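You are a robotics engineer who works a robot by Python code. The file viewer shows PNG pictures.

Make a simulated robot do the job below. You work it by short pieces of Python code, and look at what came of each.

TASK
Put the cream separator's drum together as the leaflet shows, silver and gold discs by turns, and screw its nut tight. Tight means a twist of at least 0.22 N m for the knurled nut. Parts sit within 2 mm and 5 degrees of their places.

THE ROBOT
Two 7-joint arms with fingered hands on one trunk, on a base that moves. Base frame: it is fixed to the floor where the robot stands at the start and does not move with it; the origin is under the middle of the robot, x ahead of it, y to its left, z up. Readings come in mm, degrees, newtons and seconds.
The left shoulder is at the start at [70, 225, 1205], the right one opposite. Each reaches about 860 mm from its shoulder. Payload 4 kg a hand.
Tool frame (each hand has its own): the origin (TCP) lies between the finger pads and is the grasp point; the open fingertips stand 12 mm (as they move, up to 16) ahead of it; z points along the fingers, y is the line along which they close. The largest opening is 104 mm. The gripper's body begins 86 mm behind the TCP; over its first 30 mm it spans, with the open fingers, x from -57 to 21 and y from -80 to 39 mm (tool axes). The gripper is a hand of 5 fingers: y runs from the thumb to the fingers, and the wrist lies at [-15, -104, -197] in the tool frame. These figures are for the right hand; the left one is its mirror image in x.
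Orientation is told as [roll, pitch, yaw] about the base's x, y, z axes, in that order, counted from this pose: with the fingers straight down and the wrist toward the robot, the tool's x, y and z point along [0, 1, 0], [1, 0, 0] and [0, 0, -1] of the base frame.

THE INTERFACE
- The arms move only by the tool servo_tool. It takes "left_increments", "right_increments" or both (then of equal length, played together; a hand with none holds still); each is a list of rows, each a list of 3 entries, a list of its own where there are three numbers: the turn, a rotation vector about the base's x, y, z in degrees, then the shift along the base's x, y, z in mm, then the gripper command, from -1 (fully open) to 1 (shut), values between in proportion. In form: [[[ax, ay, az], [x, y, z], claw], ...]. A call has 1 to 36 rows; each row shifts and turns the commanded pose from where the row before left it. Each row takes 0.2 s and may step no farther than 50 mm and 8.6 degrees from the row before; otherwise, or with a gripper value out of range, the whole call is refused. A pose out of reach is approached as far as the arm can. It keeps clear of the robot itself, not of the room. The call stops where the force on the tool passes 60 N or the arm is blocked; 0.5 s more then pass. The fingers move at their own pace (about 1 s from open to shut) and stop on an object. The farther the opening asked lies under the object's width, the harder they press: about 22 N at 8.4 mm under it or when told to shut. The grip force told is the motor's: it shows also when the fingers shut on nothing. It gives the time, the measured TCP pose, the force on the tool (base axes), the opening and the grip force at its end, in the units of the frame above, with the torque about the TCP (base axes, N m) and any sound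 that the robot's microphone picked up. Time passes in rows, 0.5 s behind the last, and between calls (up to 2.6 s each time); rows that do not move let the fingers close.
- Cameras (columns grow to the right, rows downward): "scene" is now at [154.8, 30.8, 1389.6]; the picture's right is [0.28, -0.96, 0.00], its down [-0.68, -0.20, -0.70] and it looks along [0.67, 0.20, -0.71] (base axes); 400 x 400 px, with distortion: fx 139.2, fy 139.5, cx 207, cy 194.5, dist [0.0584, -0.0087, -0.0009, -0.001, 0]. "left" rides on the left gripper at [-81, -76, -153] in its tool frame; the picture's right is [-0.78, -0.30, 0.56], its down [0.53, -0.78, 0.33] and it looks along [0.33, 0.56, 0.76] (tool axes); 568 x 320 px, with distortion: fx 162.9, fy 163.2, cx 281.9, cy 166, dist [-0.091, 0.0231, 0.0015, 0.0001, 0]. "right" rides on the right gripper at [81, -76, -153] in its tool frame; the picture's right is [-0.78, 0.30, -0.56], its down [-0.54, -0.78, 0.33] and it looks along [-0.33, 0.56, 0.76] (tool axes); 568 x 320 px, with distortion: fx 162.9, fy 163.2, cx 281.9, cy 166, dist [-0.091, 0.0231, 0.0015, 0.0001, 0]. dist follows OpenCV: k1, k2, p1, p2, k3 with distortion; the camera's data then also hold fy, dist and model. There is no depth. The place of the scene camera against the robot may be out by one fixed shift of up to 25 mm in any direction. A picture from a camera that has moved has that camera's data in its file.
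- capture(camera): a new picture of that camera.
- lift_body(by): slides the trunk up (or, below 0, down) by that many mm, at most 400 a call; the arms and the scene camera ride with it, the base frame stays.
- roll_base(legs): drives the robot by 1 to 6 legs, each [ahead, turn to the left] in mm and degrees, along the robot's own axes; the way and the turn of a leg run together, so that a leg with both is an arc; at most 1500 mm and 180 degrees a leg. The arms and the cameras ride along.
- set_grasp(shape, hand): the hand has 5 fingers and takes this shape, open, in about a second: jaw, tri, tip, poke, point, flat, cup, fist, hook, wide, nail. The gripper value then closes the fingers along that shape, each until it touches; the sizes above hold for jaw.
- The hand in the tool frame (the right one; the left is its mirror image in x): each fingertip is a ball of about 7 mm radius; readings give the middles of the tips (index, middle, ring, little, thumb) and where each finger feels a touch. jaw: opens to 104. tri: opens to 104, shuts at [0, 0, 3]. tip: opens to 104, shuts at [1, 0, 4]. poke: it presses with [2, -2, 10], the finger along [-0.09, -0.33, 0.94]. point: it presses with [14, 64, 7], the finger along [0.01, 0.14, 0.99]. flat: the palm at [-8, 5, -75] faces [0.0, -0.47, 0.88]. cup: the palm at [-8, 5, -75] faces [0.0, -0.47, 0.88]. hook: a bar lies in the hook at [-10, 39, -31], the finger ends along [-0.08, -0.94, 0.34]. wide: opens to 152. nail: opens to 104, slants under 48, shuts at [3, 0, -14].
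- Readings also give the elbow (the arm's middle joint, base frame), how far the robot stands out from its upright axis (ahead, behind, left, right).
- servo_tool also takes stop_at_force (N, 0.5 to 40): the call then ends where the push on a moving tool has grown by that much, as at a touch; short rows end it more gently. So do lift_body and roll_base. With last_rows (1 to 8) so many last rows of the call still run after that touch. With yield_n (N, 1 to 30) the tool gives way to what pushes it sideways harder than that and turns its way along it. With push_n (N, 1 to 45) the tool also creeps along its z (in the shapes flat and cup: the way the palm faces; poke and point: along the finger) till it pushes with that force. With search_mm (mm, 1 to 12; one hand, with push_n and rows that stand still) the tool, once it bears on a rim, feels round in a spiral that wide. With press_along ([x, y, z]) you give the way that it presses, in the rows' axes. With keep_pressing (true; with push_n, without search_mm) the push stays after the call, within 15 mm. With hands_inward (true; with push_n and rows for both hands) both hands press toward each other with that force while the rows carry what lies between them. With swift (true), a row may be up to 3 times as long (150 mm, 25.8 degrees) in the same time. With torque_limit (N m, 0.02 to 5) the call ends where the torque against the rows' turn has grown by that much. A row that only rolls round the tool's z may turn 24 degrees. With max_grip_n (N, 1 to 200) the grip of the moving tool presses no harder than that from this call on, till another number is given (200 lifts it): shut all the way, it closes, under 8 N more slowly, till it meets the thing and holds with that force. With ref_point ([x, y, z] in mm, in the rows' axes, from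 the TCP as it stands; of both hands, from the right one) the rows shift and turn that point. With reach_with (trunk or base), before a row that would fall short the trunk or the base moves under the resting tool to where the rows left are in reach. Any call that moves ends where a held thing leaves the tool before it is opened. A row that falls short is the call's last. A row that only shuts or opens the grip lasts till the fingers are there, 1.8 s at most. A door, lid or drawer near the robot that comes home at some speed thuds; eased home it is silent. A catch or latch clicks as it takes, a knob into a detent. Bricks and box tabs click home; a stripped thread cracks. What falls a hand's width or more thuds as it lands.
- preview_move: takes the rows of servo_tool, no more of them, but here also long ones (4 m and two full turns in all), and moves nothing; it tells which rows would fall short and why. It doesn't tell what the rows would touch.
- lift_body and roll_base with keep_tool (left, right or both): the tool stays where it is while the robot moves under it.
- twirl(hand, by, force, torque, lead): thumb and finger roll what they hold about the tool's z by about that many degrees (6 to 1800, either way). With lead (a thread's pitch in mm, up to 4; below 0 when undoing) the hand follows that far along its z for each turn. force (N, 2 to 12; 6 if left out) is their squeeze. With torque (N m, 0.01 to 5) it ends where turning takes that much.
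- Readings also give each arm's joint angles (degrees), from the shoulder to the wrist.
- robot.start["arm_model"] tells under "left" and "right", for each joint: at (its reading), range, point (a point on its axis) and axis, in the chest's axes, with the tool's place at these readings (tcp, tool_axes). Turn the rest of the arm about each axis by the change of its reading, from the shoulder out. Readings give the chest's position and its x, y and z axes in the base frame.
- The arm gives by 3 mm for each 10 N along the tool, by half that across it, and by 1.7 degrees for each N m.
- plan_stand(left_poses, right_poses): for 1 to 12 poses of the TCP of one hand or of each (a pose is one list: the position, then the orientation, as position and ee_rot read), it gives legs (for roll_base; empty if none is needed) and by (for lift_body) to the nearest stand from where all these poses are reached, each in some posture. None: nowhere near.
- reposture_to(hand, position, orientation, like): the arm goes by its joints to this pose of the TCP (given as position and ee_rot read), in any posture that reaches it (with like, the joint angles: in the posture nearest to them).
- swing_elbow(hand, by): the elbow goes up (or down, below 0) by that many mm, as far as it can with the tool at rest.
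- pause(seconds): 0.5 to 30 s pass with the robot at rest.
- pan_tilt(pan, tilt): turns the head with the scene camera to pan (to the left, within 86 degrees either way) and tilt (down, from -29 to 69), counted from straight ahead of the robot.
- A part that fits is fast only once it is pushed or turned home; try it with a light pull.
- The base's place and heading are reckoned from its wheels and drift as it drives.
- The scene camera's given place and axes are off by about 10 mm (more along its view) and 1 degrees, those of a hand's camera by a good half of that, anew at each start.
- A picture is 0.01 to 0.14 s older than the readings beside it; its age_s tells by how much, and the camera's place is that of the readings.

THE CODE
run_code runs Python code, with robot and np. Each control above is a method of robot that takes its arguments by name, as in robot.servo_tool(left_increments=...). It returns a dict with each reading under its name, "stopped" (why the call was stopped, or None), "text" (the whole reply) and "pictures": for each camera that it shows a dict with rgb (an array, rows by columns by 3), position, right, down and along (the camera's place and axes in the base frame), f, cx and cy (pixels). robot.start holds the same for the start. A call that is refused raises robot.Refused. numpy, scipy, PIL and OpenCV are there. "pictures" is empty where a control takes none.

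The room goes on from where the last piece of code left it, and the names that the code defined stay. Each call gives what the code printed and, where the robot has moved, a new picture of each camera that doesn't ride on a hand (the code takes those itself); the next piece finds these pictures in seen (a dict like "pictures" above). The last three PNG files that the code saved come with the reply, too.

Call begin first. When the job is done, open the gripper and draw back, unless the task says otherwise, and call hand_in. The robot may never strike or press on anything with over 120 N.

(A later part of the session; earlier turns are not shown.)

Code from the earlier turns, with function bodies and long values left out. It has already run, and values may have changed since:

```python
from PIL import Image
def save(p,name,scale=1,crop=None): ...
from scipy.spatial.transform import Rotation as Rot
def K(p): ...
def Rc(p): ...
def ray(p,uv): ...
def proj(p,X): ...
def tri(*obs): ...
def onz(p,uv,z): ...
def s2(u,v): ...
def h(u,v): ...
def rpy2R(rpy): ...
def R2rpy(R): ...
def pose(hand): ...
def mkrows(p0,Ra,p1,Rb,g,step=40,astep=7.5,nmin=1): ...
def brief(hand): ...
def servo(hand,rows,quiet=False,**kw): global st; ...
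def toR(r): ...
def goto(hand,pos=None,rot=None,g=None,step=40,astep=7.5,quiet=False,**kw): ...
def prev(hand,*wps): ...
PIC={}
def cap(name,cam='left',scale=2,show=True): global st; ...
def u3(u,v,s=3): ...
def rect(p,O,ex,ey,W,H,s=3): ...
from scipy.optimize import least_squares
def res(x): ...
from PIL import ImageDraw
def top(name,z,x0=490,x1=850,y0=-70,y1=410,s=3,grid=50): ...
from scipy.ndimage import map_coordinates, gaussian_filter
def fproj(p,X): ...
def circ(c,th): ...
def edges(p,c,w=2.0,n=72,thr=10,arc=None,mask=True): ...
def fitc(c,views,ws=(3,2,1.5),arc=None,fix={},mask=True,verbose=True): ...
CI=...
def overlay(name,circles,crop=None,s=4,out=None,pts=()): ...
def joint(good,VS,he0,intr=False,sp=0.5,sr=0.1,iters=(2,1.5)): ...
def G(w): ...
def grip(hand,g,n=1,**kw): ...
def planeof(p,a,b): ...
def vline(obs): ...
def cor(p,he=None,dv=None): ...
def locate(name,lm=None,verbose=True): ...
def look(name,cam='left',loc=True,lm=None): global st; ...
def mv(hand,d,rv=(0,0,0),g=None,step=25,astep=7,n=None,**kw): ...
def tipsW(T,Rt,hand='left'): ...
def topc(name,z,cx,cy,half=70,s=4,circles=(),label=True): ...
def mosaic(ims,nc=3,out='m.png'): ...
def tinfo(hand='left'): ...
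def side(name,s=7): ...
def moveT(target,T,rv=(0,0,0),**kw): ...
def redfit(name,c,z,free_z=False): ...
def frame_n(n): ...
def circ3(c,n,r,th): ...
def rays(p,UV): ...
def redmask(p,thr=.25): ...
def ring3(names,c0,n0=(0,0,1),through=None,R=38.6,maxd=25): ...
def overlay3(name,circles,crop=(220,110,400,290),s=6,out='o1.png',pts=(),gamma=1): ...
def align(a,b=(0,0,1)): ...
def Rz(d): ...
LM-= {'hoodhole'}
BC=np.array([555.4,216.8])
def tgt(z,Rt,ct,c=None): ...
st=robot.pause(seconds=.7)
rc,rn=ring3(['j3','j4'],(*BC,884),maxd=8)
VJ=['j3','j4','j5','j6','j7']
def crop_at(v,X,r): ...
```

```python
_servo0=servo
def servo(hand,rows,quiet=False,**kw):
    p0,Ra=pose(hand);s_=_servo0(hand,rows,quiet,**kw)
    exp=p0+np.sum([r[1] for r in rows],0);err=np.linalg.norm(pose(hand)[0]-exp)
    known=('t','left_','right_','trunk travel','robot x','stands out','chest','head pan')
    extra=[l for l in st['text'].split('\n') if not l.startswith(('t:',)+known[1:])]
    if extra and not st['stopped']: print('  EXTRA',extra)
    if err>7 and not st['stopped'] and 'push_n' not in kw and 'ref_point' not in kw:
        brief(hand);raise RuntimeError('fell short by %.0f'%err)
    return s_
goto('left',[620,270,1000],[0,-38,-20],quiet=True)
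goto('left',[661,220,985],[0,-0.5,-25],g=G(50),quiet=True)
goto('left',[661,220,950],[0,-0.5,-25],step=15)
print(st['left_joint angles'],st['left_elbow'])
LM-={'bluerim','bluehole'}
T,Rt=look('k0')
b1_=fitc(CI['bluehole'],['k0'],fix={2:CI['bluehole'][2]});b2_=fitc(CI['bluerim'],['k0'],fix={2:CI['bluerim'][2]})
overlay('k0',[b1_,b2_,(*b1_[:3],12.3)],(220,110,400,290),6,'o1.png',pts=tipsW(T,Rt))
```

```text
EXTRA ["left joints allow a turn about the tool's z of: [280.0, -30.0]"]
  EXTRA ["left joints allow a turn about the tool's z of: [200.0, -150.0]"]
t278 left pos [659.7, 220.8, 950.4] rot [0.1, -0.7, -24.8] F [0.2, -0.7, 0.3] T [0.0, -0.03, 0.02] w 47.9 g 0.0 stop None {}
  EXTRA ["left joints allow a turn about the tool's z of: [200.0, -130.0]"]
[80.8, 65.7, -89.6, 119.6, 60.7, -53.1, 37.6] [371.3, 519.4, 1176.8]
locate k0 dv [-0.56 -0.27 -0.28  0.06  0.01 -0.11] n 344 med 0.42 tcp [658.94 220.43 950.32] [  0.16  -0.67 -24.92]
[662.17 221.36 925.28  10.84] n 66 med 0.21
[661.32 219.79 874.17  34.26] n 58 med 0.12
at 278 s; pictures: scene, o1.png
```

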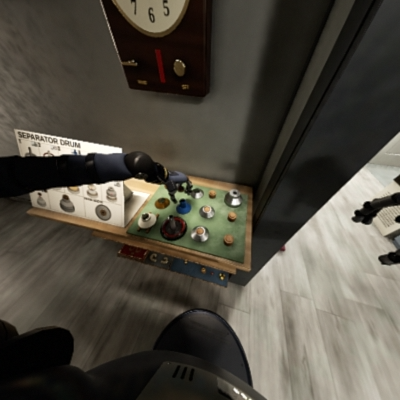

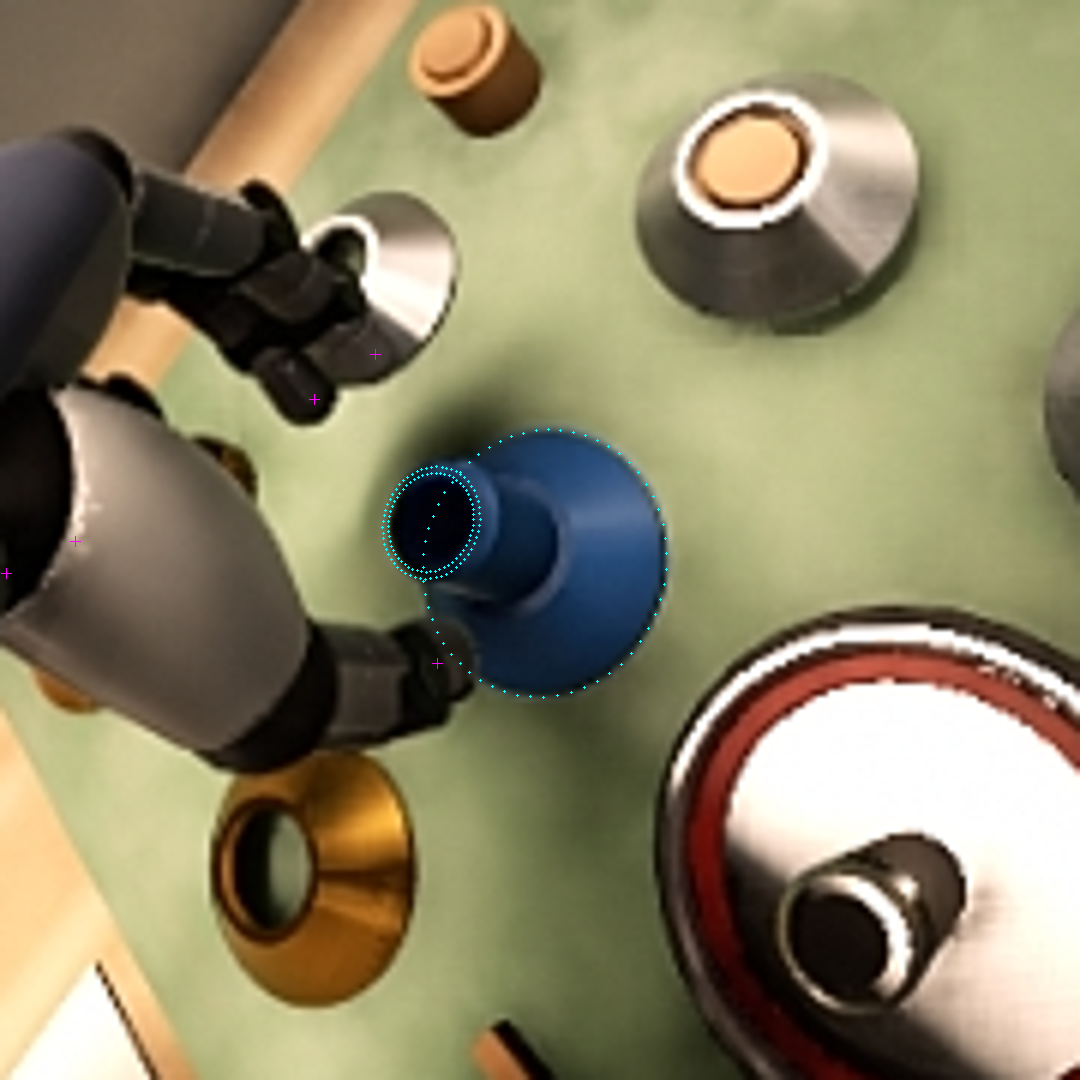

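```python
_s0=_servo0
def servo(hand,rows,quiet=False,**kw):
    p0,Ra=pose(hand);s_=_s0(hand,rows,quiet,**kw)
    exp=p0+np.sum([r[1] for r in rows],0);err=np.linalg.norm(pose(hand)[0]-exp)
    known=('t:','left_','right_','trunk travel','robot x','stands out','chest','head pan','left joints allow','right joints allow')
    extra=[l for l in st['text'].split('\n') if not l.startswith(known)]
    if extra and not st['stopped']: print('  EXTRA',extra)
    if err>7 and not st['stopped'] and 'push_n' not in kw and 'ref_point' not in kw:
        brief(hand);raise RuntimeError('fell short by %.0f'%err)
    return s_
moveT(tgt(916,Rt,np.array([0,-2,0]),b2_),T,n=6,stop_at_force=2)
grip('left',G(8),max_grip_n=8);st=robot.pause(seconds=.7);brief('left');tinfo()
T,Rt=look('k1');b3=fitc(b2_,['k1'],fix={2:b2_[2],3:34.26});print('tool',Rt.T@(b3[:3]-T))
mv('left',[0,0,12],n=3)
mv('left',[0,0,85],step=15)
T,Rt=look('k2');overlay('k2',[(*(T+Rt@(cor(PIC['k1'])['Rt'].T@(b3[:3]-cor(PIC['k1'])['tcp']))),34.26)],(220,110,400,290),6,'o1.png',pts=tipsW(T,Rt))
```

```text
t280 left pos [665.5, 219.8, 915.6] rot [0.1, -0.7, -24.9] F [-0.5, 0.7, 0.2] T [0.03, 0.01, 0.03] w 47.9 g 0.0 stop None {}
t282 left pos [665.4, 220.1, 915.7] rot [0.1, -0.7, -24.8] F [-0.22, 0.24, -0.02] T [0.03, 0.01, 0.0] w 22.6 g 7.8 stop None {'left_touch': [[-7.5, 12.7, 4.3], [4.5, 11.8, 3.1], None, None, [-1.2, -13.1, 3.2]]}
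  tips [[-9.2, 17.4, 3.3], [8.8, 16.1, 2.7], [25.3, -5.9, -64.2], [36.9, -5.8, -70.0], [-0.4, -18.5, 2.9]] 
  touch [[-7.5, 12.7, 4.3], [4.5, 11.8, 3.1], None, None, [-1.2, -13.1, 3.2]]
locate k1 dv [-0.01  0.27 -1.43 -0.01  0.02 -0.08] n 328 med 0.43 tcp [665.39 220.37 914.27] [  0.18  -0.69 -24.88]
[665.17 217.29 874.17  34.26] n 51 med 0.22
tool [-3.02  0.61 40.11]
t284 left pos [663.6, 219.1, 929.6] rot [0.2, -0.8, -24.9] F [0.0, -0.3, -0.7] T [0.01, -0.01, -0.03] w 22.4 g 7.8 stop None {'left_touch': [[-7.1, 13.9, 4.3], [5.9, 12.9, 2.9], None, None, [-0.2, -13.3, 2.8]]}
t285 left pos [664.2, 219.8, 1013.3] rot [0.2, -0.7, -24.9] F [-0.2, 0.7, -0.4] T [-0.05, 0.0, -0.01] w 22.4 g 8.0 stop None {'left_touch': [[-6.7, 14.1, 3.5], [5.1, 12.9, 3.3], None, None, [-1.7, -13.4, 3.0]]}
locate k2 dv [-0.89  0.71  0.09 -0.02  0.09 -0.11] n 410 med 0.39 tcp [ 663.31  220.61 1013.19] [  0.15  -0.63 -24.91]
at 286 s; pictures: scene, o1.png
```

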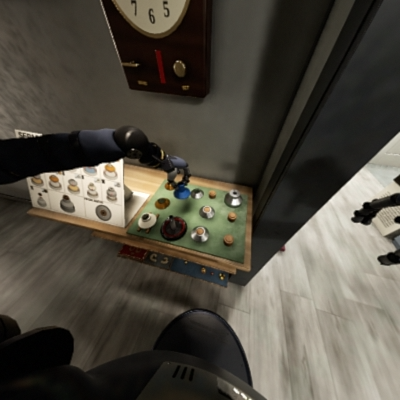

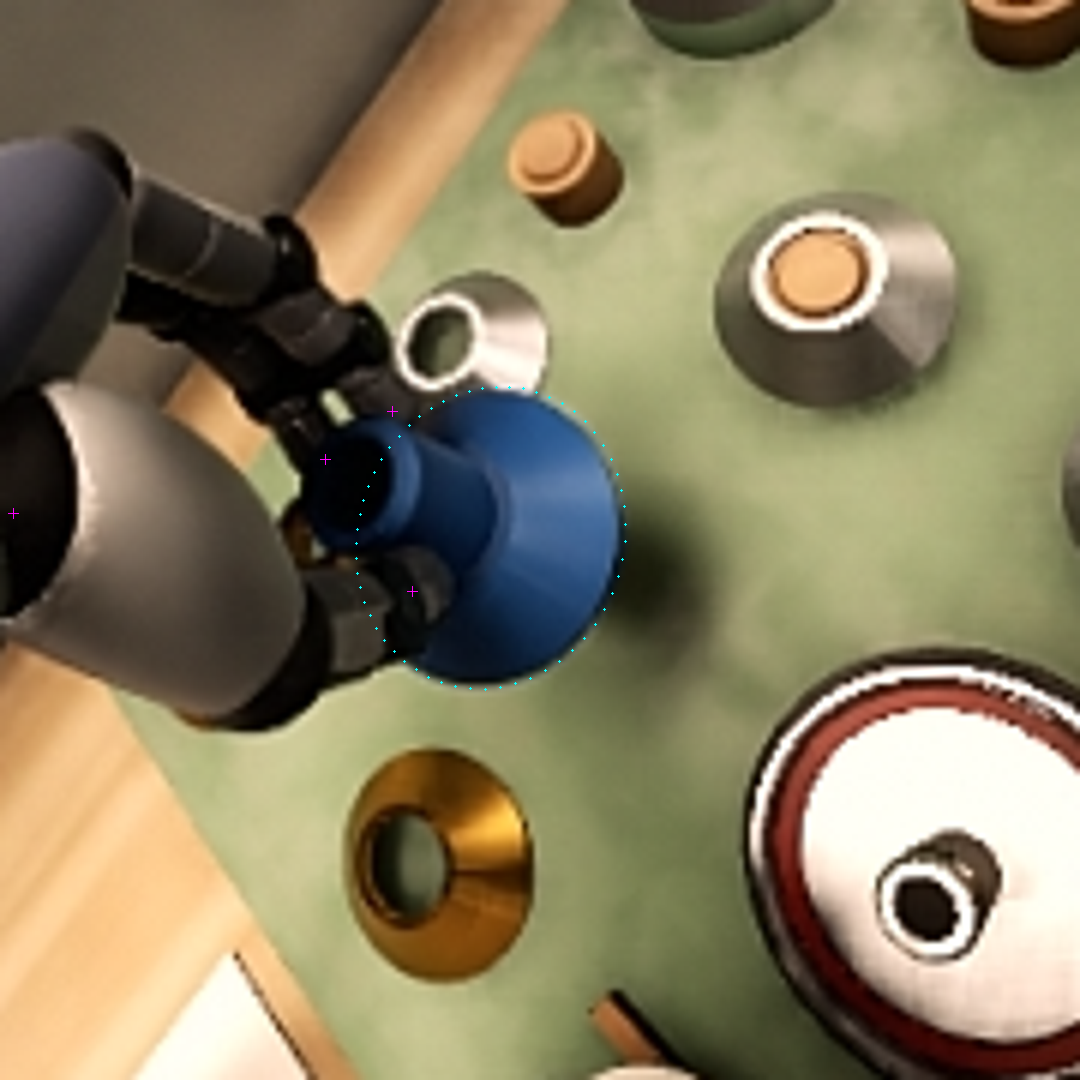

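```python
def edges3(p,c,n,r,w=2.0,N=72,thr=8,arc=None,mask=None):
    th=np.linspace(0,2*np.pi,N,endpoint=False)
    if arc is not None:
        a,b,_=frame_n(n);v=p['position']-c;a0=np.arctan2(v@b,v@a)+(np.pi if arc<0 else 0);th=a0+np.radians(np.linspace(-abs(arc),abs(arc),N))
    U=fproj(p,circ3(c,n,r,th));Tn=fproj(p,circ3(c,n,r,th+.01))-U;Tn/=np.linalg.norm(Tn,axis=1)[:,None]+1e-9;Nn=np.stack([Tn[:,1],-Tn[:,0]],1)
    H,W=p['rgb'].shape[:2];ok=(U[:,0]>4)&(U[:,0]<W-5)&(U[:,1]>4)&(U[:,1]<H-5)
    if mask is not None: ok&=mask[np.clip(U[:,1],0,H-1).astype(int),np.clip(U[:,0],0,W-1).astype(int)]==0
    ss=np.arange(-w-.5,w+.51,.125);Q=U[:,None]+ss[None,:,None]*Nn[:,None];im=255*(p['rgb'].astype(float)/255)**.8
    pr=np.stack([map_coordinates(im[...,k],[Q[...,1],Q[...,0]],order=3,mode='nearest') for k in range(3)],-1)
    g=np.linalg.norm(pr[:,8:]-pr[:,:-8],axis=-1);sm=ss[4:-4];j=g.argmax(1);ok&=(j>0)&(j<len(sm)-1)&(g.max(1)>thr)
    return th[ok],(U+sm[j][:,None]*Nn)[ok],Nn[ok]
def fitbody(names,model,c0,n0=(0,0,1),ws=(3,2,1.2,1),sz=3,sxy=5,sn=0.1,axis_pt=None,masks=True,verbose=True):
    """model: list of (h,r,arc); origin c on axis at h=0"""
    C=[cor(PIC[v]) for v in names];x0=np.r_[c0,n0[0]/n0[2],n0[1]/n0[2]];x=x0.copy()
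    def un(x): n=np.array([x[3],x[4],1]);return x[:3],n/np.linalg.norm(n)
    for w in ws:
        c,n=un(x);E=[(p,h_,r,*edges3(p,c+h_*n,n,r,w,N=int(20+1.5*r),arc=arc,mask=HM2 if (masks and p['cam']=='left') else None)) for p in C for h_,r,arc in model]
        def rs(x):
            c,n=un(x);r_=np.concatenate([((fproj(p,circ3(c+h_*n,n,r,th))-U)*Nn).sum(1) for p,h_,r,th,U,Nn in E])/.35
            o=[np.sign(r_)*np.sqrt(np.log1p(r_*r_)),(x-x0)/[sxy,sxy,sz,sn,sn]]
            if axis_pt is not None: v=axis_pt-c;o.append((v-n*(v@n))/.5)
            return np.concatenate(o)
        s=least_squares(rs,x,x_scale=[1,1,1,.03,.03]);x=s.x
    c,n=un(x)
    if verbose: print('body',c,'n',np.round(n,3).tolist(),'tilt %.1f'%np.degrees(np.arccos(n[2])),'pts',len(s.fun),'med %.2f'%np.median(abs(s.fun)))
    return c,n
hm=Image.new('L',(568,320),0);ImageDraw.Draw(hm).polygon([(u/3,v/3) for u,v in [(0,620),(300,555),(420,570),(600,420),(700,385),(735,440),(715,515),(790,580),(815,680),(770,710),(660,680),(570,800),(490,960),(0,960)]],fill=1);HM2=np.array(hm)
def showbody(name,model,c,n,extra=(),**kw): return overlay3(name,[(c+h_*n,n,r) for h_,r,_ in model]+list(extra),**kw)
def contact_center(hand='left'):
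    t=st[hand+'_touch'];P=np.array([t[0],t[1],t[4]],float)
    A=np.c_[2*P[:,:2],np.ones(3)];s=np.linalg.solve(A,(P[:,:2]**2).sum(1));return np.array([s[0],s[1],P[:,2].mean()]),np.sqrt(s[2]+s[0]**2+s[1]**2)
BLUE=[(2,34.26,100),(53.1,9.5,None)]
goto('left',[557.5,217.5,1012],[0,-0.5,-25],step=15,quiet=True)
T,Rt=look('k3');print(contact_center())
c,n=fitbody(['k3'],BLUE,T+Rt@[-2,0,42.1],sz=1);print('tool',Rt.T@(c-T),Rt.T@n)
showbody('k3',BLUE,c,n,[((*BC,958),(0,0,1),7.5),((*BC,893.3),(0,0,1),43.3)],gamma=.6)
```

```text
locate k3 dv [ 0.23 -0.12  0.52 -0.05 -0.05 -0.04] n 299 med 0.4 tcp [ 559.53  218.28 1013.52] [ -0.13  -0.56 -25.24]
(array([-2.05,  0.25,  3.3 ]), np.float64(13.754266701837205))
body [560.18 215.05 969.99] n [-0.066, 0.055, 0.996] tilt 4.9 pts 90 med 0.71
tool [-2.55  1.53 43.55] [ 0.02 -0.07 -1.  ]
at 288 s; pictures: scene, o1.png
```

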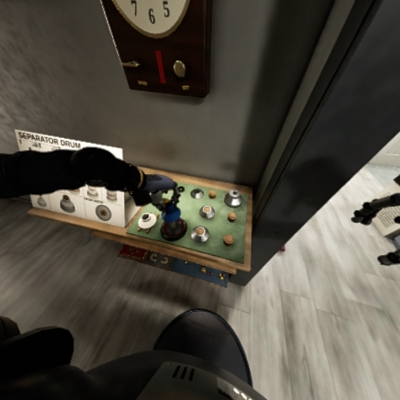

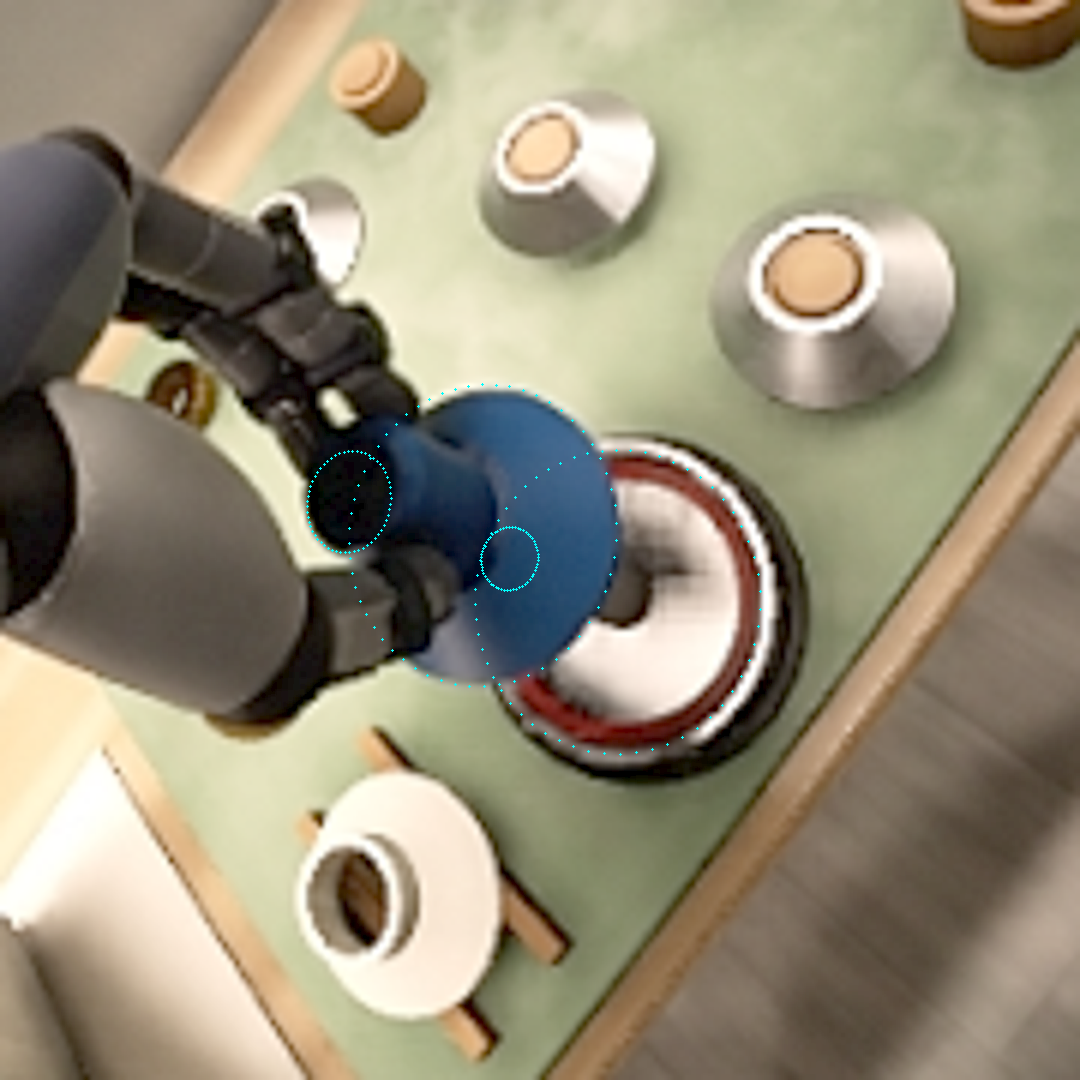

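```python
cc=[]
for i in range(4): st=robot.pause(seconds=.5);cc.append(contact_center()[0])
cc=np.mean(cc,0);print(cc)
BL2=[(2,34.26,100)]
c,n=fitbody(['k3'],BL2,T+Rt@[-2,0,42.1],sz=.7,axis_pt=T+Rt@cc,sn=.05);print('tool',Rt.T@(c-T),Rt.T@n)
ct,nt=Rt.T@(c-T),Rt.T@n
def place_pose(T,Rt,ct,nt,target,h=0,k=1):
    n=Rt@nt;dR=align(n);rv=Rot.from_matrix(dR).as_rotvec(degrees=True)*k;R2=Rot.from_rotvec(rv,degrees=True).as_matrix()@Rt
    return np.array(target,float)-R2@(ct+h*nt)-T,rv
d,rv=place_pose(T,Rt,ct,nt,(*BC,964));print(d,rv)
mv('left',d,rv,n=3)
T,Rt=look('k4');c,n=fitbody(['k4'],BL2,T+Rt@ct,sz=.7,axis_pt=T+Rt@cc,sn=.05)
```

```text
[-1.62  0.57  3.39]
body [559.9  215.03 969.58] n [-0.017, 0.029, 0.999] tilt 1.9 pts 73 med 0.74
tool [-2.68  1.28 43.96] [ 0.02 -0.02 -1.  ]
[-3.75  0.5  -5.51] [1.66 0.98 0.  ]
t291 left pos [554.6, 217.3, 1006.6] rot [0.9, 1.1, -25.4] F [-0.3, 0.3, -0.5] T [0.01, 0.02, 0.01] w 21.9 g 7.9 stop None {'left_touch': [[-6.5, 12.6, 4.2], [4.9, 12.2, 3.2], None, None, [-1.5, -12.9, 2.5]]}
locate k4 dv [-0.01 -0.13  0.33 -0.02  0.03  0.  ] n 300 med 0.38 tcp [ 554.69  217.27 1007.13] [  0.87   1.11 -25.4 ]
body [555.95 217.15 962.88] n [-0.034, -0.038, 0.999] tilt 2.9 pts 76 med 0.37
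at 292 s; pictures: scene
```

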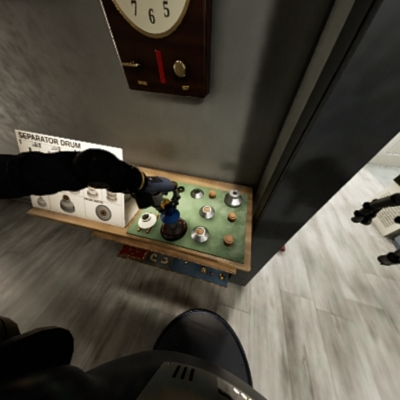

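```python
mv('left',[0.2,0.2,-12],n=8,stop_at_force=2)
if not st['stopped']: mv('left',[0,0,-18],n=12,stop_at_force=2)
if not st['stopped']: mv('left',[0,0,-25],n=12,stop_at_force=2)
T,Rt=look('k5');brief('left');overlay3('k5',[((*BC,893.3),(0,0,1),43.3)],gamma=.6)
```

```text
t294 left pos [554.1, 217.3, 996.3] rot [0.9, 0.9, -25.3] F [-0.1, -0.1, -0.9] T [-0.01, 0.0, -0.02] w 21.9 g 7.9 stop None {'left_touch': [[-7.4, 13.9, 3.5], [5.6, 11.7, 3.0], None, None, [-0.8, -13.4, 2.9]]}
t297 left pos [554.9, 217.2, 977.7] rot [1.0, 1.1, -25.2] F [0.8, -0.4, -1.1] T [0.01, -0.01, 0.0] w 22.6 g 5.5 stop None {'left_touch': [[-7.3, 13.6, 4.5], [4.9, 13.6, 3.2], None, None, [-1.3, -12.8, 3.0]]}
t299 left pos [554.9, 218.1, 953.3] rot [0.7, 1.2, -25.2] F [0.1, 1.1, 1.1] T [0.0, 0.0, -0.02] w 22.6 g 7.8 stop None {'left_touch': [[-6.4, 12.5, 4.2], [5.0, 12.0, 2.4], None, None, [-0.9, -14.4, 3.6]]}
locate k5 dv [ 0.07  0.87  0.85 -0.01 -0.04  0.02] n 328 med 0.43 tcp [554.97 218.97 954.25] [  0.7    1.16 -25.18]
t300 left pos [554.9, 218.1, 953.4] rot [0.7, 1.2, -25.2] F [0.27, 0.48, -0.47] T [-0.04, 0.01, 0.01] w 22.6 g 8.0 stop None {'left_touch': [[-6.3, 12.9, 3.7], [4.8, 11.5, 3.0], None, None, [-0.8, -14.2, 3.0]]}
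at 300 s; pictures: scene, o1.png
```

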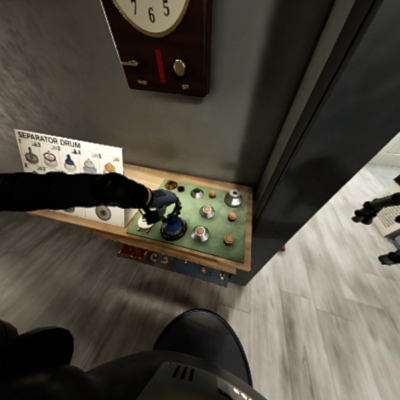

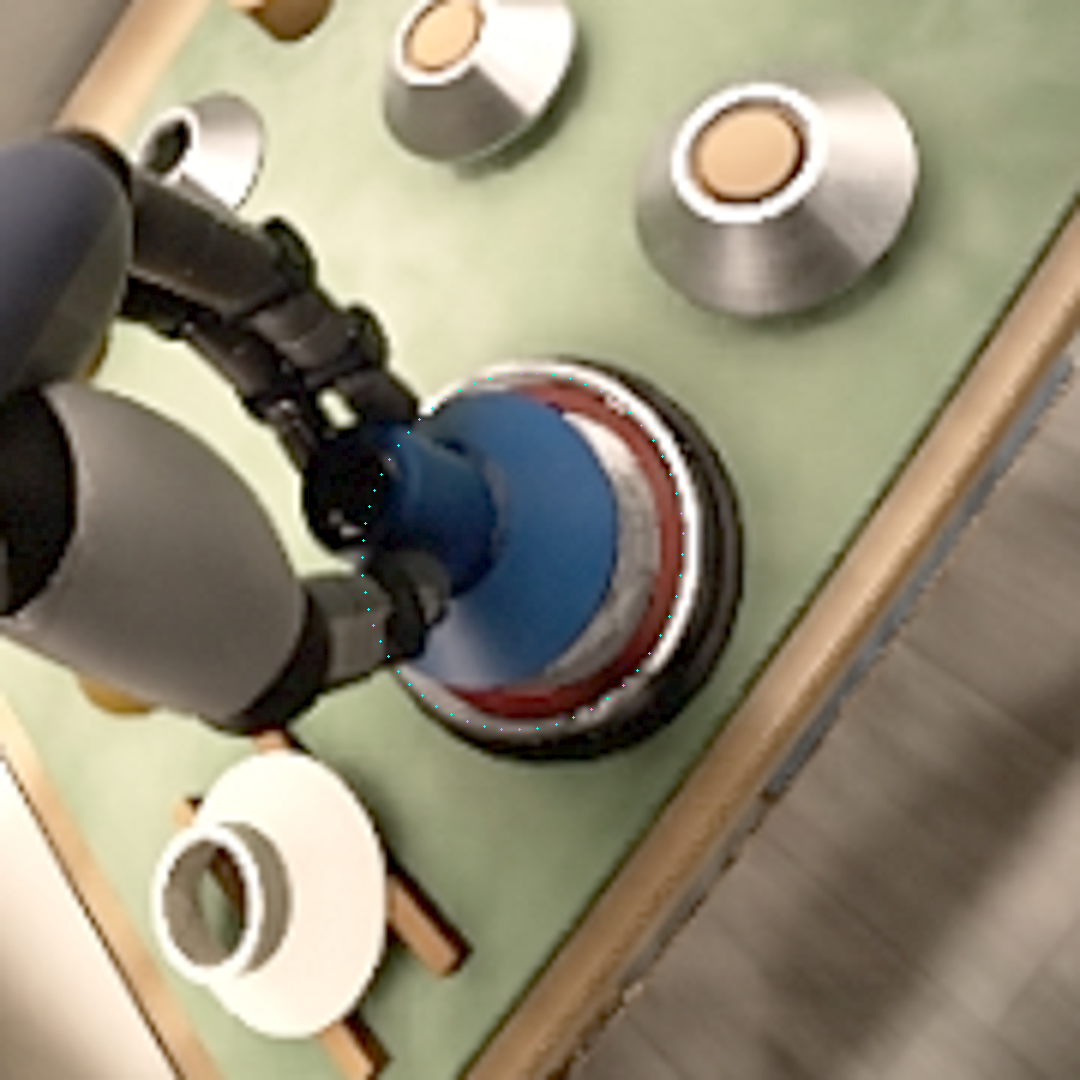

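```python
mv('left',[0,-0.3,-20],n=10,stop_at_force=2.5)
if not st['stopped']: mv('left',[0,0,-14],n=14,stop_at_force=2.5)
T,Rt=look('k6');brief('left');print('blue bottom',T+Rt@ct)
overlay3('k6',[((*BC,893.3),(0,0,1),43.3)],gamma=.6)
```

```text
t302 left pos [553.8, 217.9, 931.1] rot [0.8, 1.2, -25.2] F [0.2, 0.1, -1.0] T [0.01, -0.04, 0.01] w 22.4 g 8.1 stop None {'left_touch': [[-6.4, 13.0, 4.7], [5.3, 11.9, 3.1], None, None, [-1.3, -12.6, 2.9]]}
t305 left pos [554.1, 217.9, 924.6] rot [0.8, 1.1, -25.2] F [0.2, 0.1, 0.7] T [0.0, -0.03, 0.05] w 20.9 g 8.2 stop stopped in row 12 (left hand): the force on the tool changed by as much as was asked; the commanded pose now lies on the row's line, as far along as the tool got {'left_touch': [[-5.7, 12.9, 4.6], [6.1, 12.3, 2.9], None, None, [-1.0, -13.8, 2.4]]}
locate k6 dv [-1.08 -1.73  0.69 -0.03 -0.01 -0.06] n 341 med 0.4 tcp [553.02 216.17 925.29] [  0.78   1.08 -25.26]
t306 left pos [554.1, 217.9, 924.6] rot [0.8, 1.1, -25.2] F [0.74, 0.31, 0.85] T [-0.03, 0.01, 0.0] w 20.9 g 8.3 stop None {'left_touch': [[-5.9, 13.0, 4.8], [6.1, 11.8, 3.3], None, None, [0.0, -13.3, 3.6]]}
blue bottom [552.54 214.09 881.29]
at 306 s; pictures: scene, o1.png
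```

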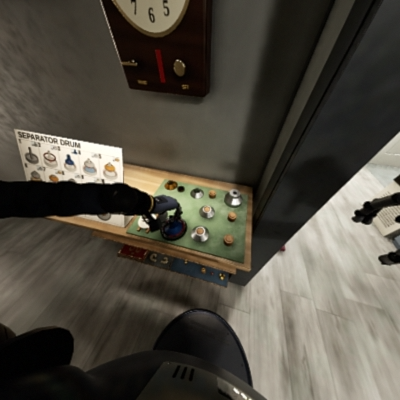

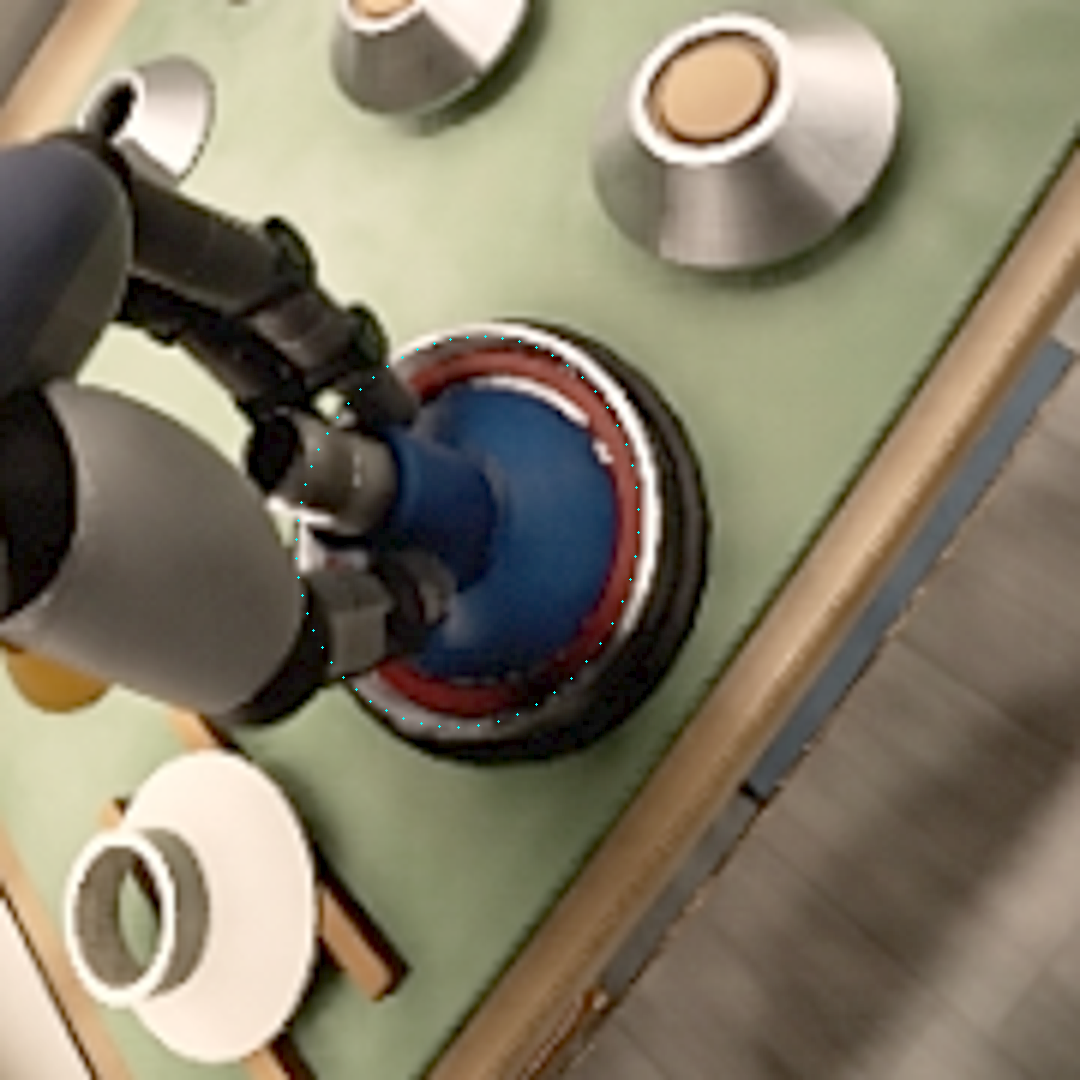

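```python
grip('left',G(50));st=robot.pause(seconds=.5)
mv('left',[0,0,60],step=15,max_grip_n=200,quiet=True)
look('k7')
goto('left',[630,280,1000],[0,0,-10],quiet=True);look('k8')
goto('left',[600,270,1000],[0,-28,-20],quiet=True);look('k9')
goto('left',[640,270,1000],[0,-20,-20],quiet=True)
goto('left',[640,160,990],[0,-5,0],quiet=True);look('k10')
VK=['k7','k8','k9','k10']
c,n=fitbody(VK,[(2,34.26,None),(53.1,9.5,None),(52,13,None)],(*BC,882))
mosaic([showbody(v,[(2,34.26,None),(53.1,9.5,None)],c,n,crop=crop_at(v,(*BC,905),55),s=6,out=None,gamma=.7) for v in VK],2)
```

```text
locate k7 dv [ 0.57  0.48  0.48 -0.04  0.02  0.02] n 307 med 0.4 tcp [555.47 219.08 985.28] [  0.86   1.2  -25.28]
locate k8 dv [ 0.61 -0.95 -0.71 -0.02  0.    0.04] n 438 med 0.41 tcp [629.01 278.05 998.59] [-0.32 -0.1  -9.96]
locate k9 dv [ 0.56  0.32 -0.49  0.09 -0.    0.02] n 432 med 0.41 tcp [601.96 271.92 999.81] [  0.3  -27.97 -20.23]
locate k10 dv [ 0.27  0.46  0.39  0.14  0.1  -0.01] n 380 med 0.23 tcp [638.07 160.06 991.49] [ 0.44 -5.   -0.12]
body [554.6  216.46 880.56] n [0.002, -0.004, 1.0] tilt 0.3 pts 453 med 0.67
at 316 s; pictures: scene, m.png
```

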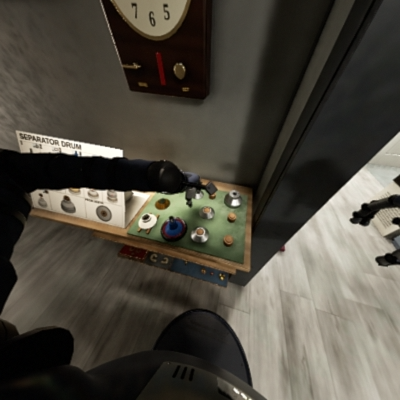

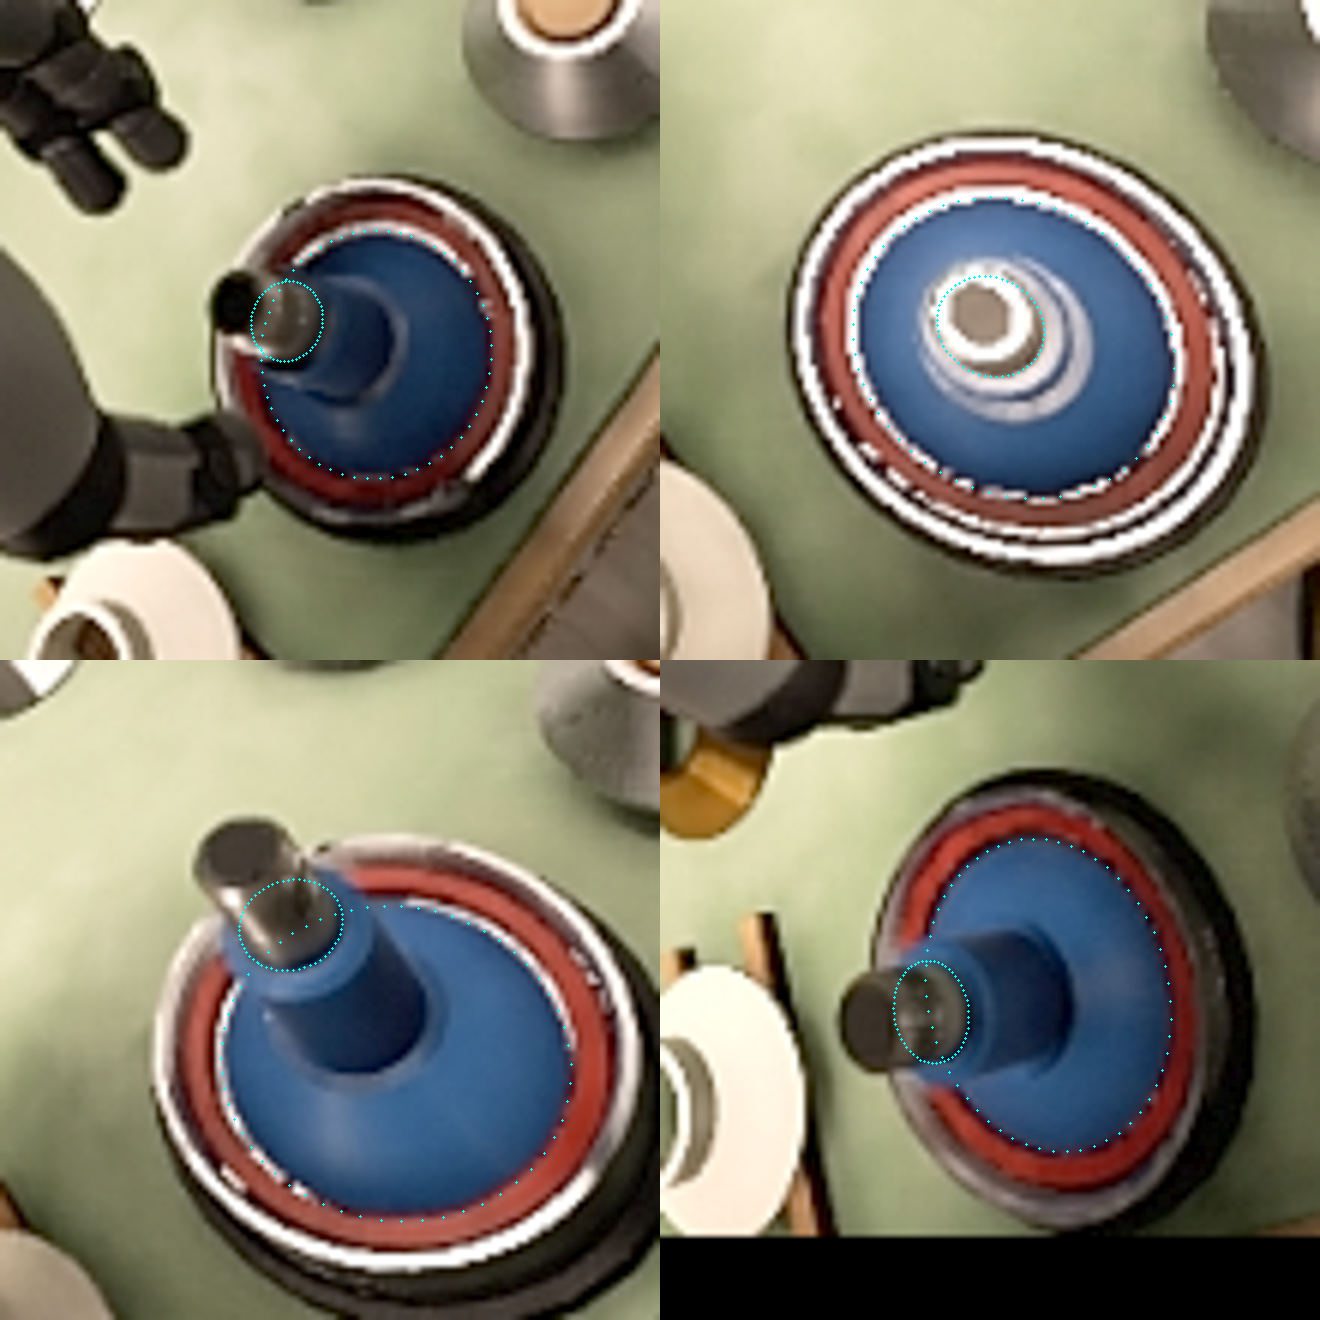

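```python
BLC=c.copy()
DISC=[(3,34.05,None),(19.3,14.0,None),(19.3,17.8,None)]
def disc_hover(key,yaw,z=935):
    c=CI[key]
    goto('left',[c[0],c[1],max(z,985)],[0,-0.6,yaw],g=G(84),quiet=True)
    goto('left',[c[0],c[1],z],[0,-0.6,yaw],step=20,quiet=True)
LM-={'discA'}
disc_hover('discA',-35)
T,Rt=look('l0')
c,n=fitbody(['l0','k9','k8'],DISC,CI['discA'][:3]-[0,0,3])
showbody('l0',DISC,c,n,gamma=.7,pts=tipsW(T,Rt))
```

```text
locate l0 dv [-0.6   0.37 -0.04 -0.    0.05  0.04] n 193 med 0.45 tcp [559.1  107.77 936.26] [ -0.13  -0.26 -34.56]
body [558.55 108.47 883.96] n [0.005, -0.002, 1.0] tilt 0.3 pts 441 med 0.62
at 320 s; pictures: scene, o1.png
```

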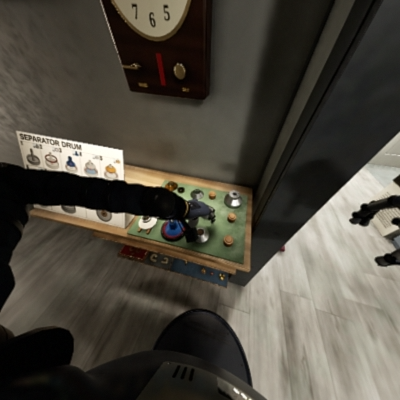

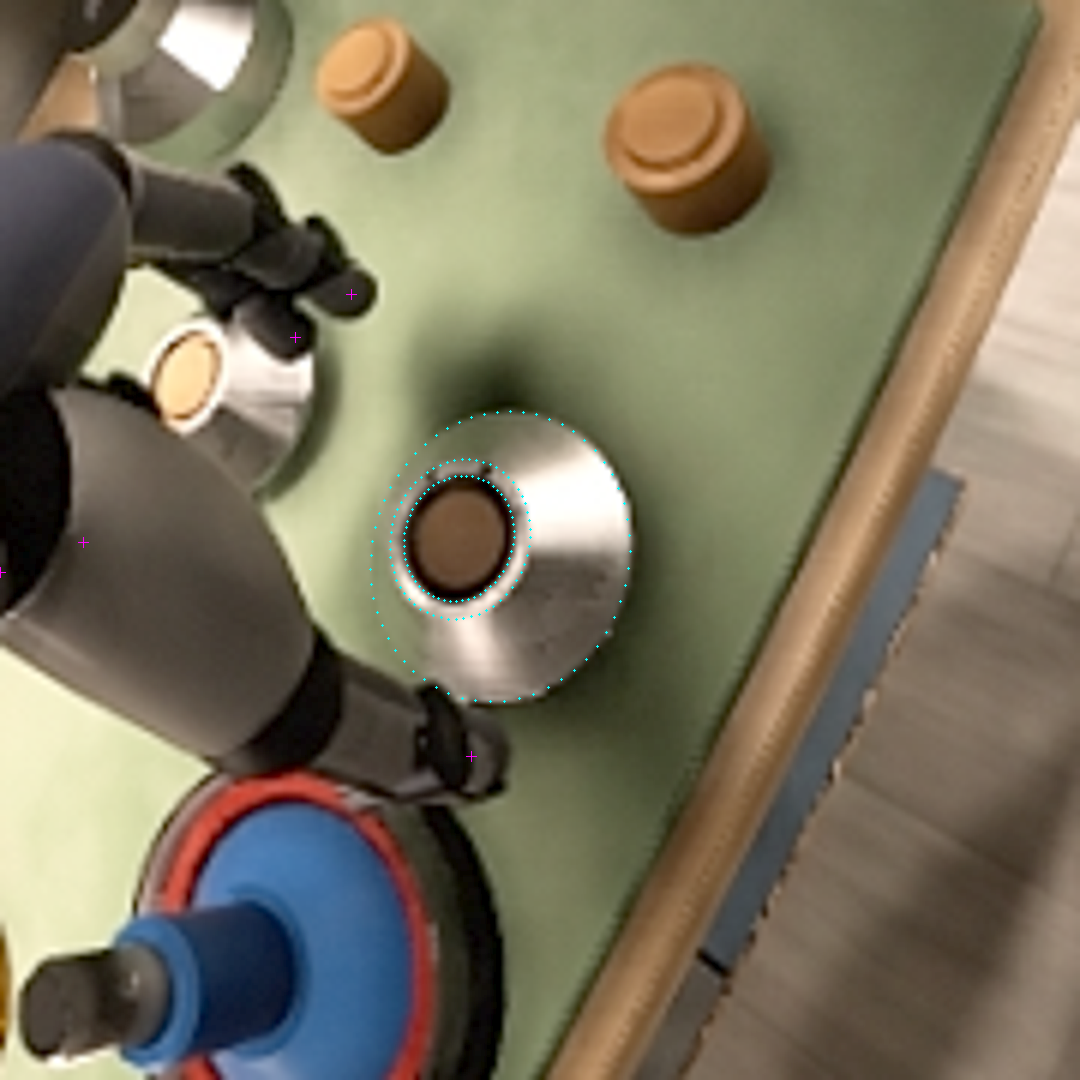

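```python
def disc_grasp(T,Rt,c,name):
    tg=c+[0,0,1.8]-Rt@[0,-1,3.2]
    moveT(tg+[0,0,10],T,n=4,stop_at_force=2,quiet=True)
    T,Rt=look(name+'a');moveT(tg,T,n=4,stop_at_force=2)
    grip('left',G(54),max_grip_n=6);robot.pause(seconds=.7)
    T,Rt=look(name+'b');brief('left');tinfo();print(contact_center())
    mv('left',[0,0,10],n=4)
    return look(name+'c')
T,Rt=disc_grasp(T,Rt,c,'l1')
cc,_=contact_center();c,n=fitbody(['l1c'],DISC,T+Rt@(cc+[0,0,1.5]),sz=1.5);print('tool',Rt.T@(c-T),Rt.T@n)
showbody('l1c',DISC,c,n,gamma=.7,pts=tipsW(T,Rt))
```

```text
locate l1a dv [-0.02  0.18  1.38 -0.01  0.02  0.  ] n 165 med 0.22 tcp [559.78 109.48 899.58] [ -0.22  -0.29 -34.6 ]
t323 left pos [559.3, 108.6, 888.5] rot [-0.2, -0.3, -34.6] F [0.0, 0.3, 0.9] T [-0.01, -0.01, 0.05] w 86.0 g 0.1 stop None {}
locate l1b dv [-1.08  1.13  0.47 -0.01 -0.06 -0.03] n 156 med 0.37 tcp [558.22 109.83 889.17] [ -0.07  -0.45 -34.73]
t326 left pos [559.3, 108.7, 888.7] rot [-0.1, -0.4, -34.7] F [0.16, -0.08, 0.11] T [0.01, 0.01, 0.02] w 63.5 g 6.2 stop None {'left_touch': [[-6.3, 31.7, 4.2], [8.2, 31.2, 3.7], None, None, [0.0, -33.7, 3.2]]}
  tips [[-9.7, 36.6, 4.3], [9.6, 37.0, 3.3], [25.0, -4.4, -65.8], [36.7, -4.7, -70.5], [0.0, -40.3, 3.6]] 
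  touch [[-6.3, 31.7, 4.2], [8.2, 31.2, 3.7], None, None, [0.0, -33.7, 3.2]]
(array([-0.16, -0.71,  3.7 ]), np.float64(32.98850426046616))
t327 left pos [559.0, 108.2, 898.0] rot [-0.2, -0.4, -34.6] F [0.3, 0.6, 0.1] T [0.01, -0.03, 0.0] w 63.5 g 5.8 stop None {'left_touch': [[-7.2, 32.6, 4.0], [7.8, 32.1, 3.9], None, None, [0.7, -33.4, 2.6]]}
locate l1c dv [-0.35 -1.04 -0.25 -0.02  0.04 -0.03] n 165 med 0.4 tcp [558.65 107.36 897.45] [ -0.04  -0.28 -34.63]
body [559.2  108.6  894.22] n [0.019, -0.005, 1.0] tilt 1.1 pts 115 med 0.69
tool [ 1.33 -0.27  3.23] [ 0.01  0.02 -1.  ]
at 327 s; pictures: scene, o1.png
```

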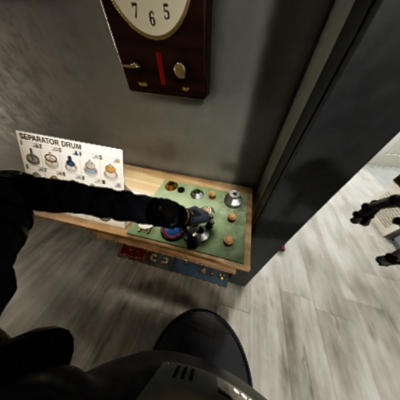

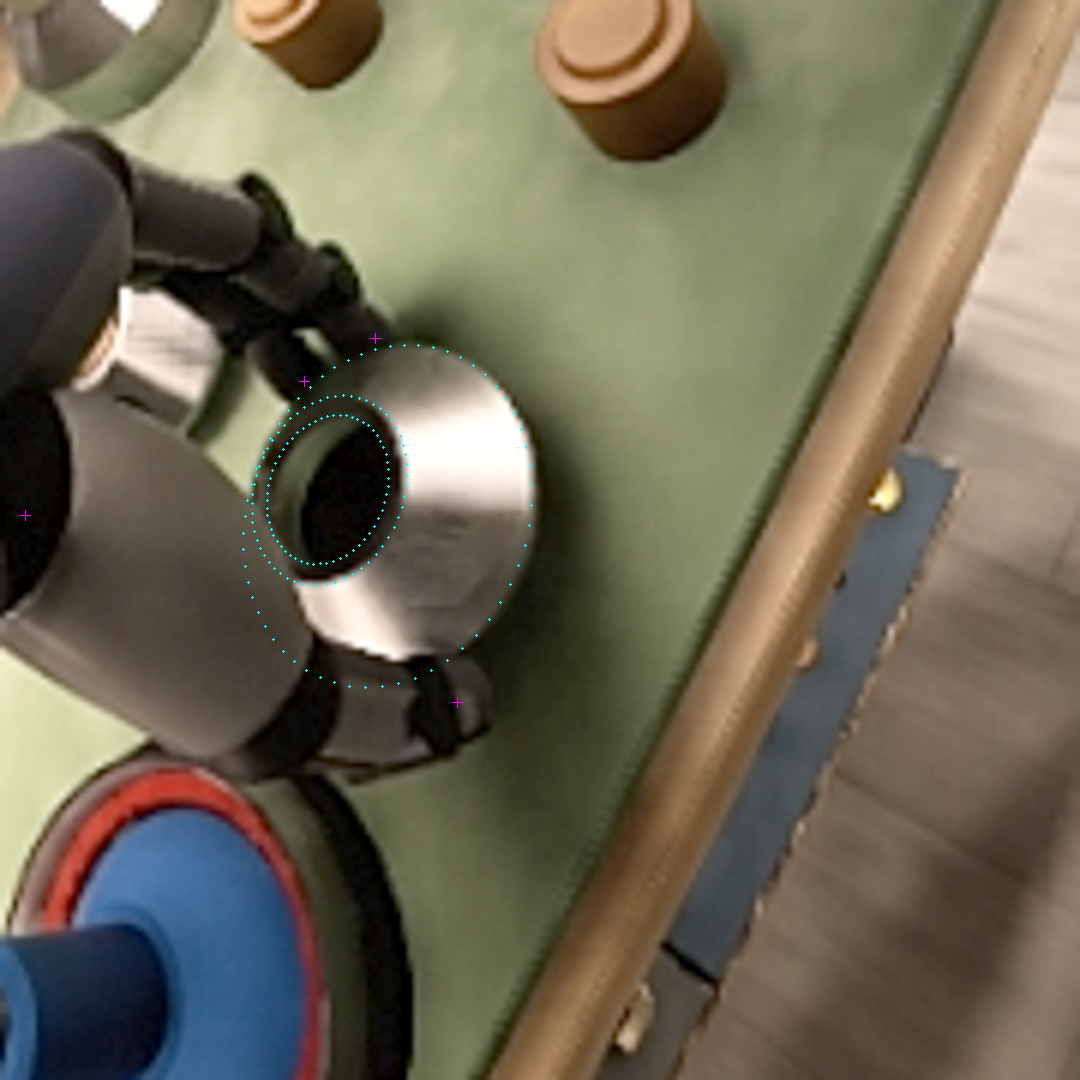

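```python
def held_fit(name,model,ct,nt=(0,0,-1),sz=1.0):
    q=cor(PIC[name]);T,Rt=q['tcp'],q['Rt']
    c,n=fitbody([name],model,T+Rt@ct,Rt@np.array(nt,float),sz=sz,sxy=2,sn=.04);print('   tool',Rt.T@(c-T),Rt.T@n);return c,n
def disc_over(name,yaw=-35):
    p0,_=pose('left')
    mv('left',[0,0,985-p0[2]],step=15,quiet=True)
    goto('left',[BC[0],BC[1],985],[0,-0.6,yaw],step=20,quiet=True)
    T,Rt=look(name+'a');cc=contact_center()[0];print('contacts',cc)
    c,n=held_fit(name+'a',DISC,cc+[0,0,1]);ct,nt=Rt.T@(c-T),Rt.T@n
    ct[:2]=(ct[:2]+cc[:2])/2
    moveT(tgt(928,Rt,ct,BLC),T,n=14,stop_at_force=2)
    T,Rt=look(name+'b');cc=contact_center()[0];c,n=held_fit(name+'b',DISC,ct,nt);print('by contacts',T+Rt@cc,'hole',c+18*n,'blue',BLC)
    showbody(name+'b',DISC,c,n,[((*BLC[:2],933.6),(0,0,1),13)],gamma=.7)
    return T,Rt,c,n,cc
T,Rt,c,n,cc=disc_over('l2')
```

```text
locate l2a dv [-0.69  0.07  1.07 -0.01  0.05 -0.05] n 263 med 0.41 tcp [556.81 215.77 984.87] [ -0.14  -0.36 -35.25]
contacts [-1.05 -0.42  3.83]
body [556.51 218.07 980.09] n [0.019, -0.031, 0.999] tilt 2.1 pts 103 med 0.57
   tool [ 1.72 -1.6   4.77] [-0.02  0.04 -1.  ]
t334 left pos [556.5, 216.1, 926.6] rot [-0.2, -0.2, -35.3] F [-0.5, 0.6, -0.3] T [-0.03, 0.04, 0.0] w 63.2 g 6.7 stop None {'left_touch': [[-8.5, 30.8, 4.2], [9.4, 32.0, 3.6], None, None, [1.3, -34.3, 2.5]]}
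locate l2b dv [-1.66  0.45  0.04 -0.01  0.04 -0.03] n 280 med 0.22 tcp [554.74 216.55 926.84] [ -0.23  -0.28 -35.23]
body [554.51 217.97 924.31] n [-0.001, -0.027, 1.0] tilt 1.6 pts 101 med 0.67
   tool [ 1.03 -1.01  2.52] [-0.03  0.02 -1.  ]
by contacts [555.71 218.88 923.1 ] hole [554.5  217.48 942.31] blue [554.6  216.46 880.56]
at 335 s; pictures: scene, o1.png
```

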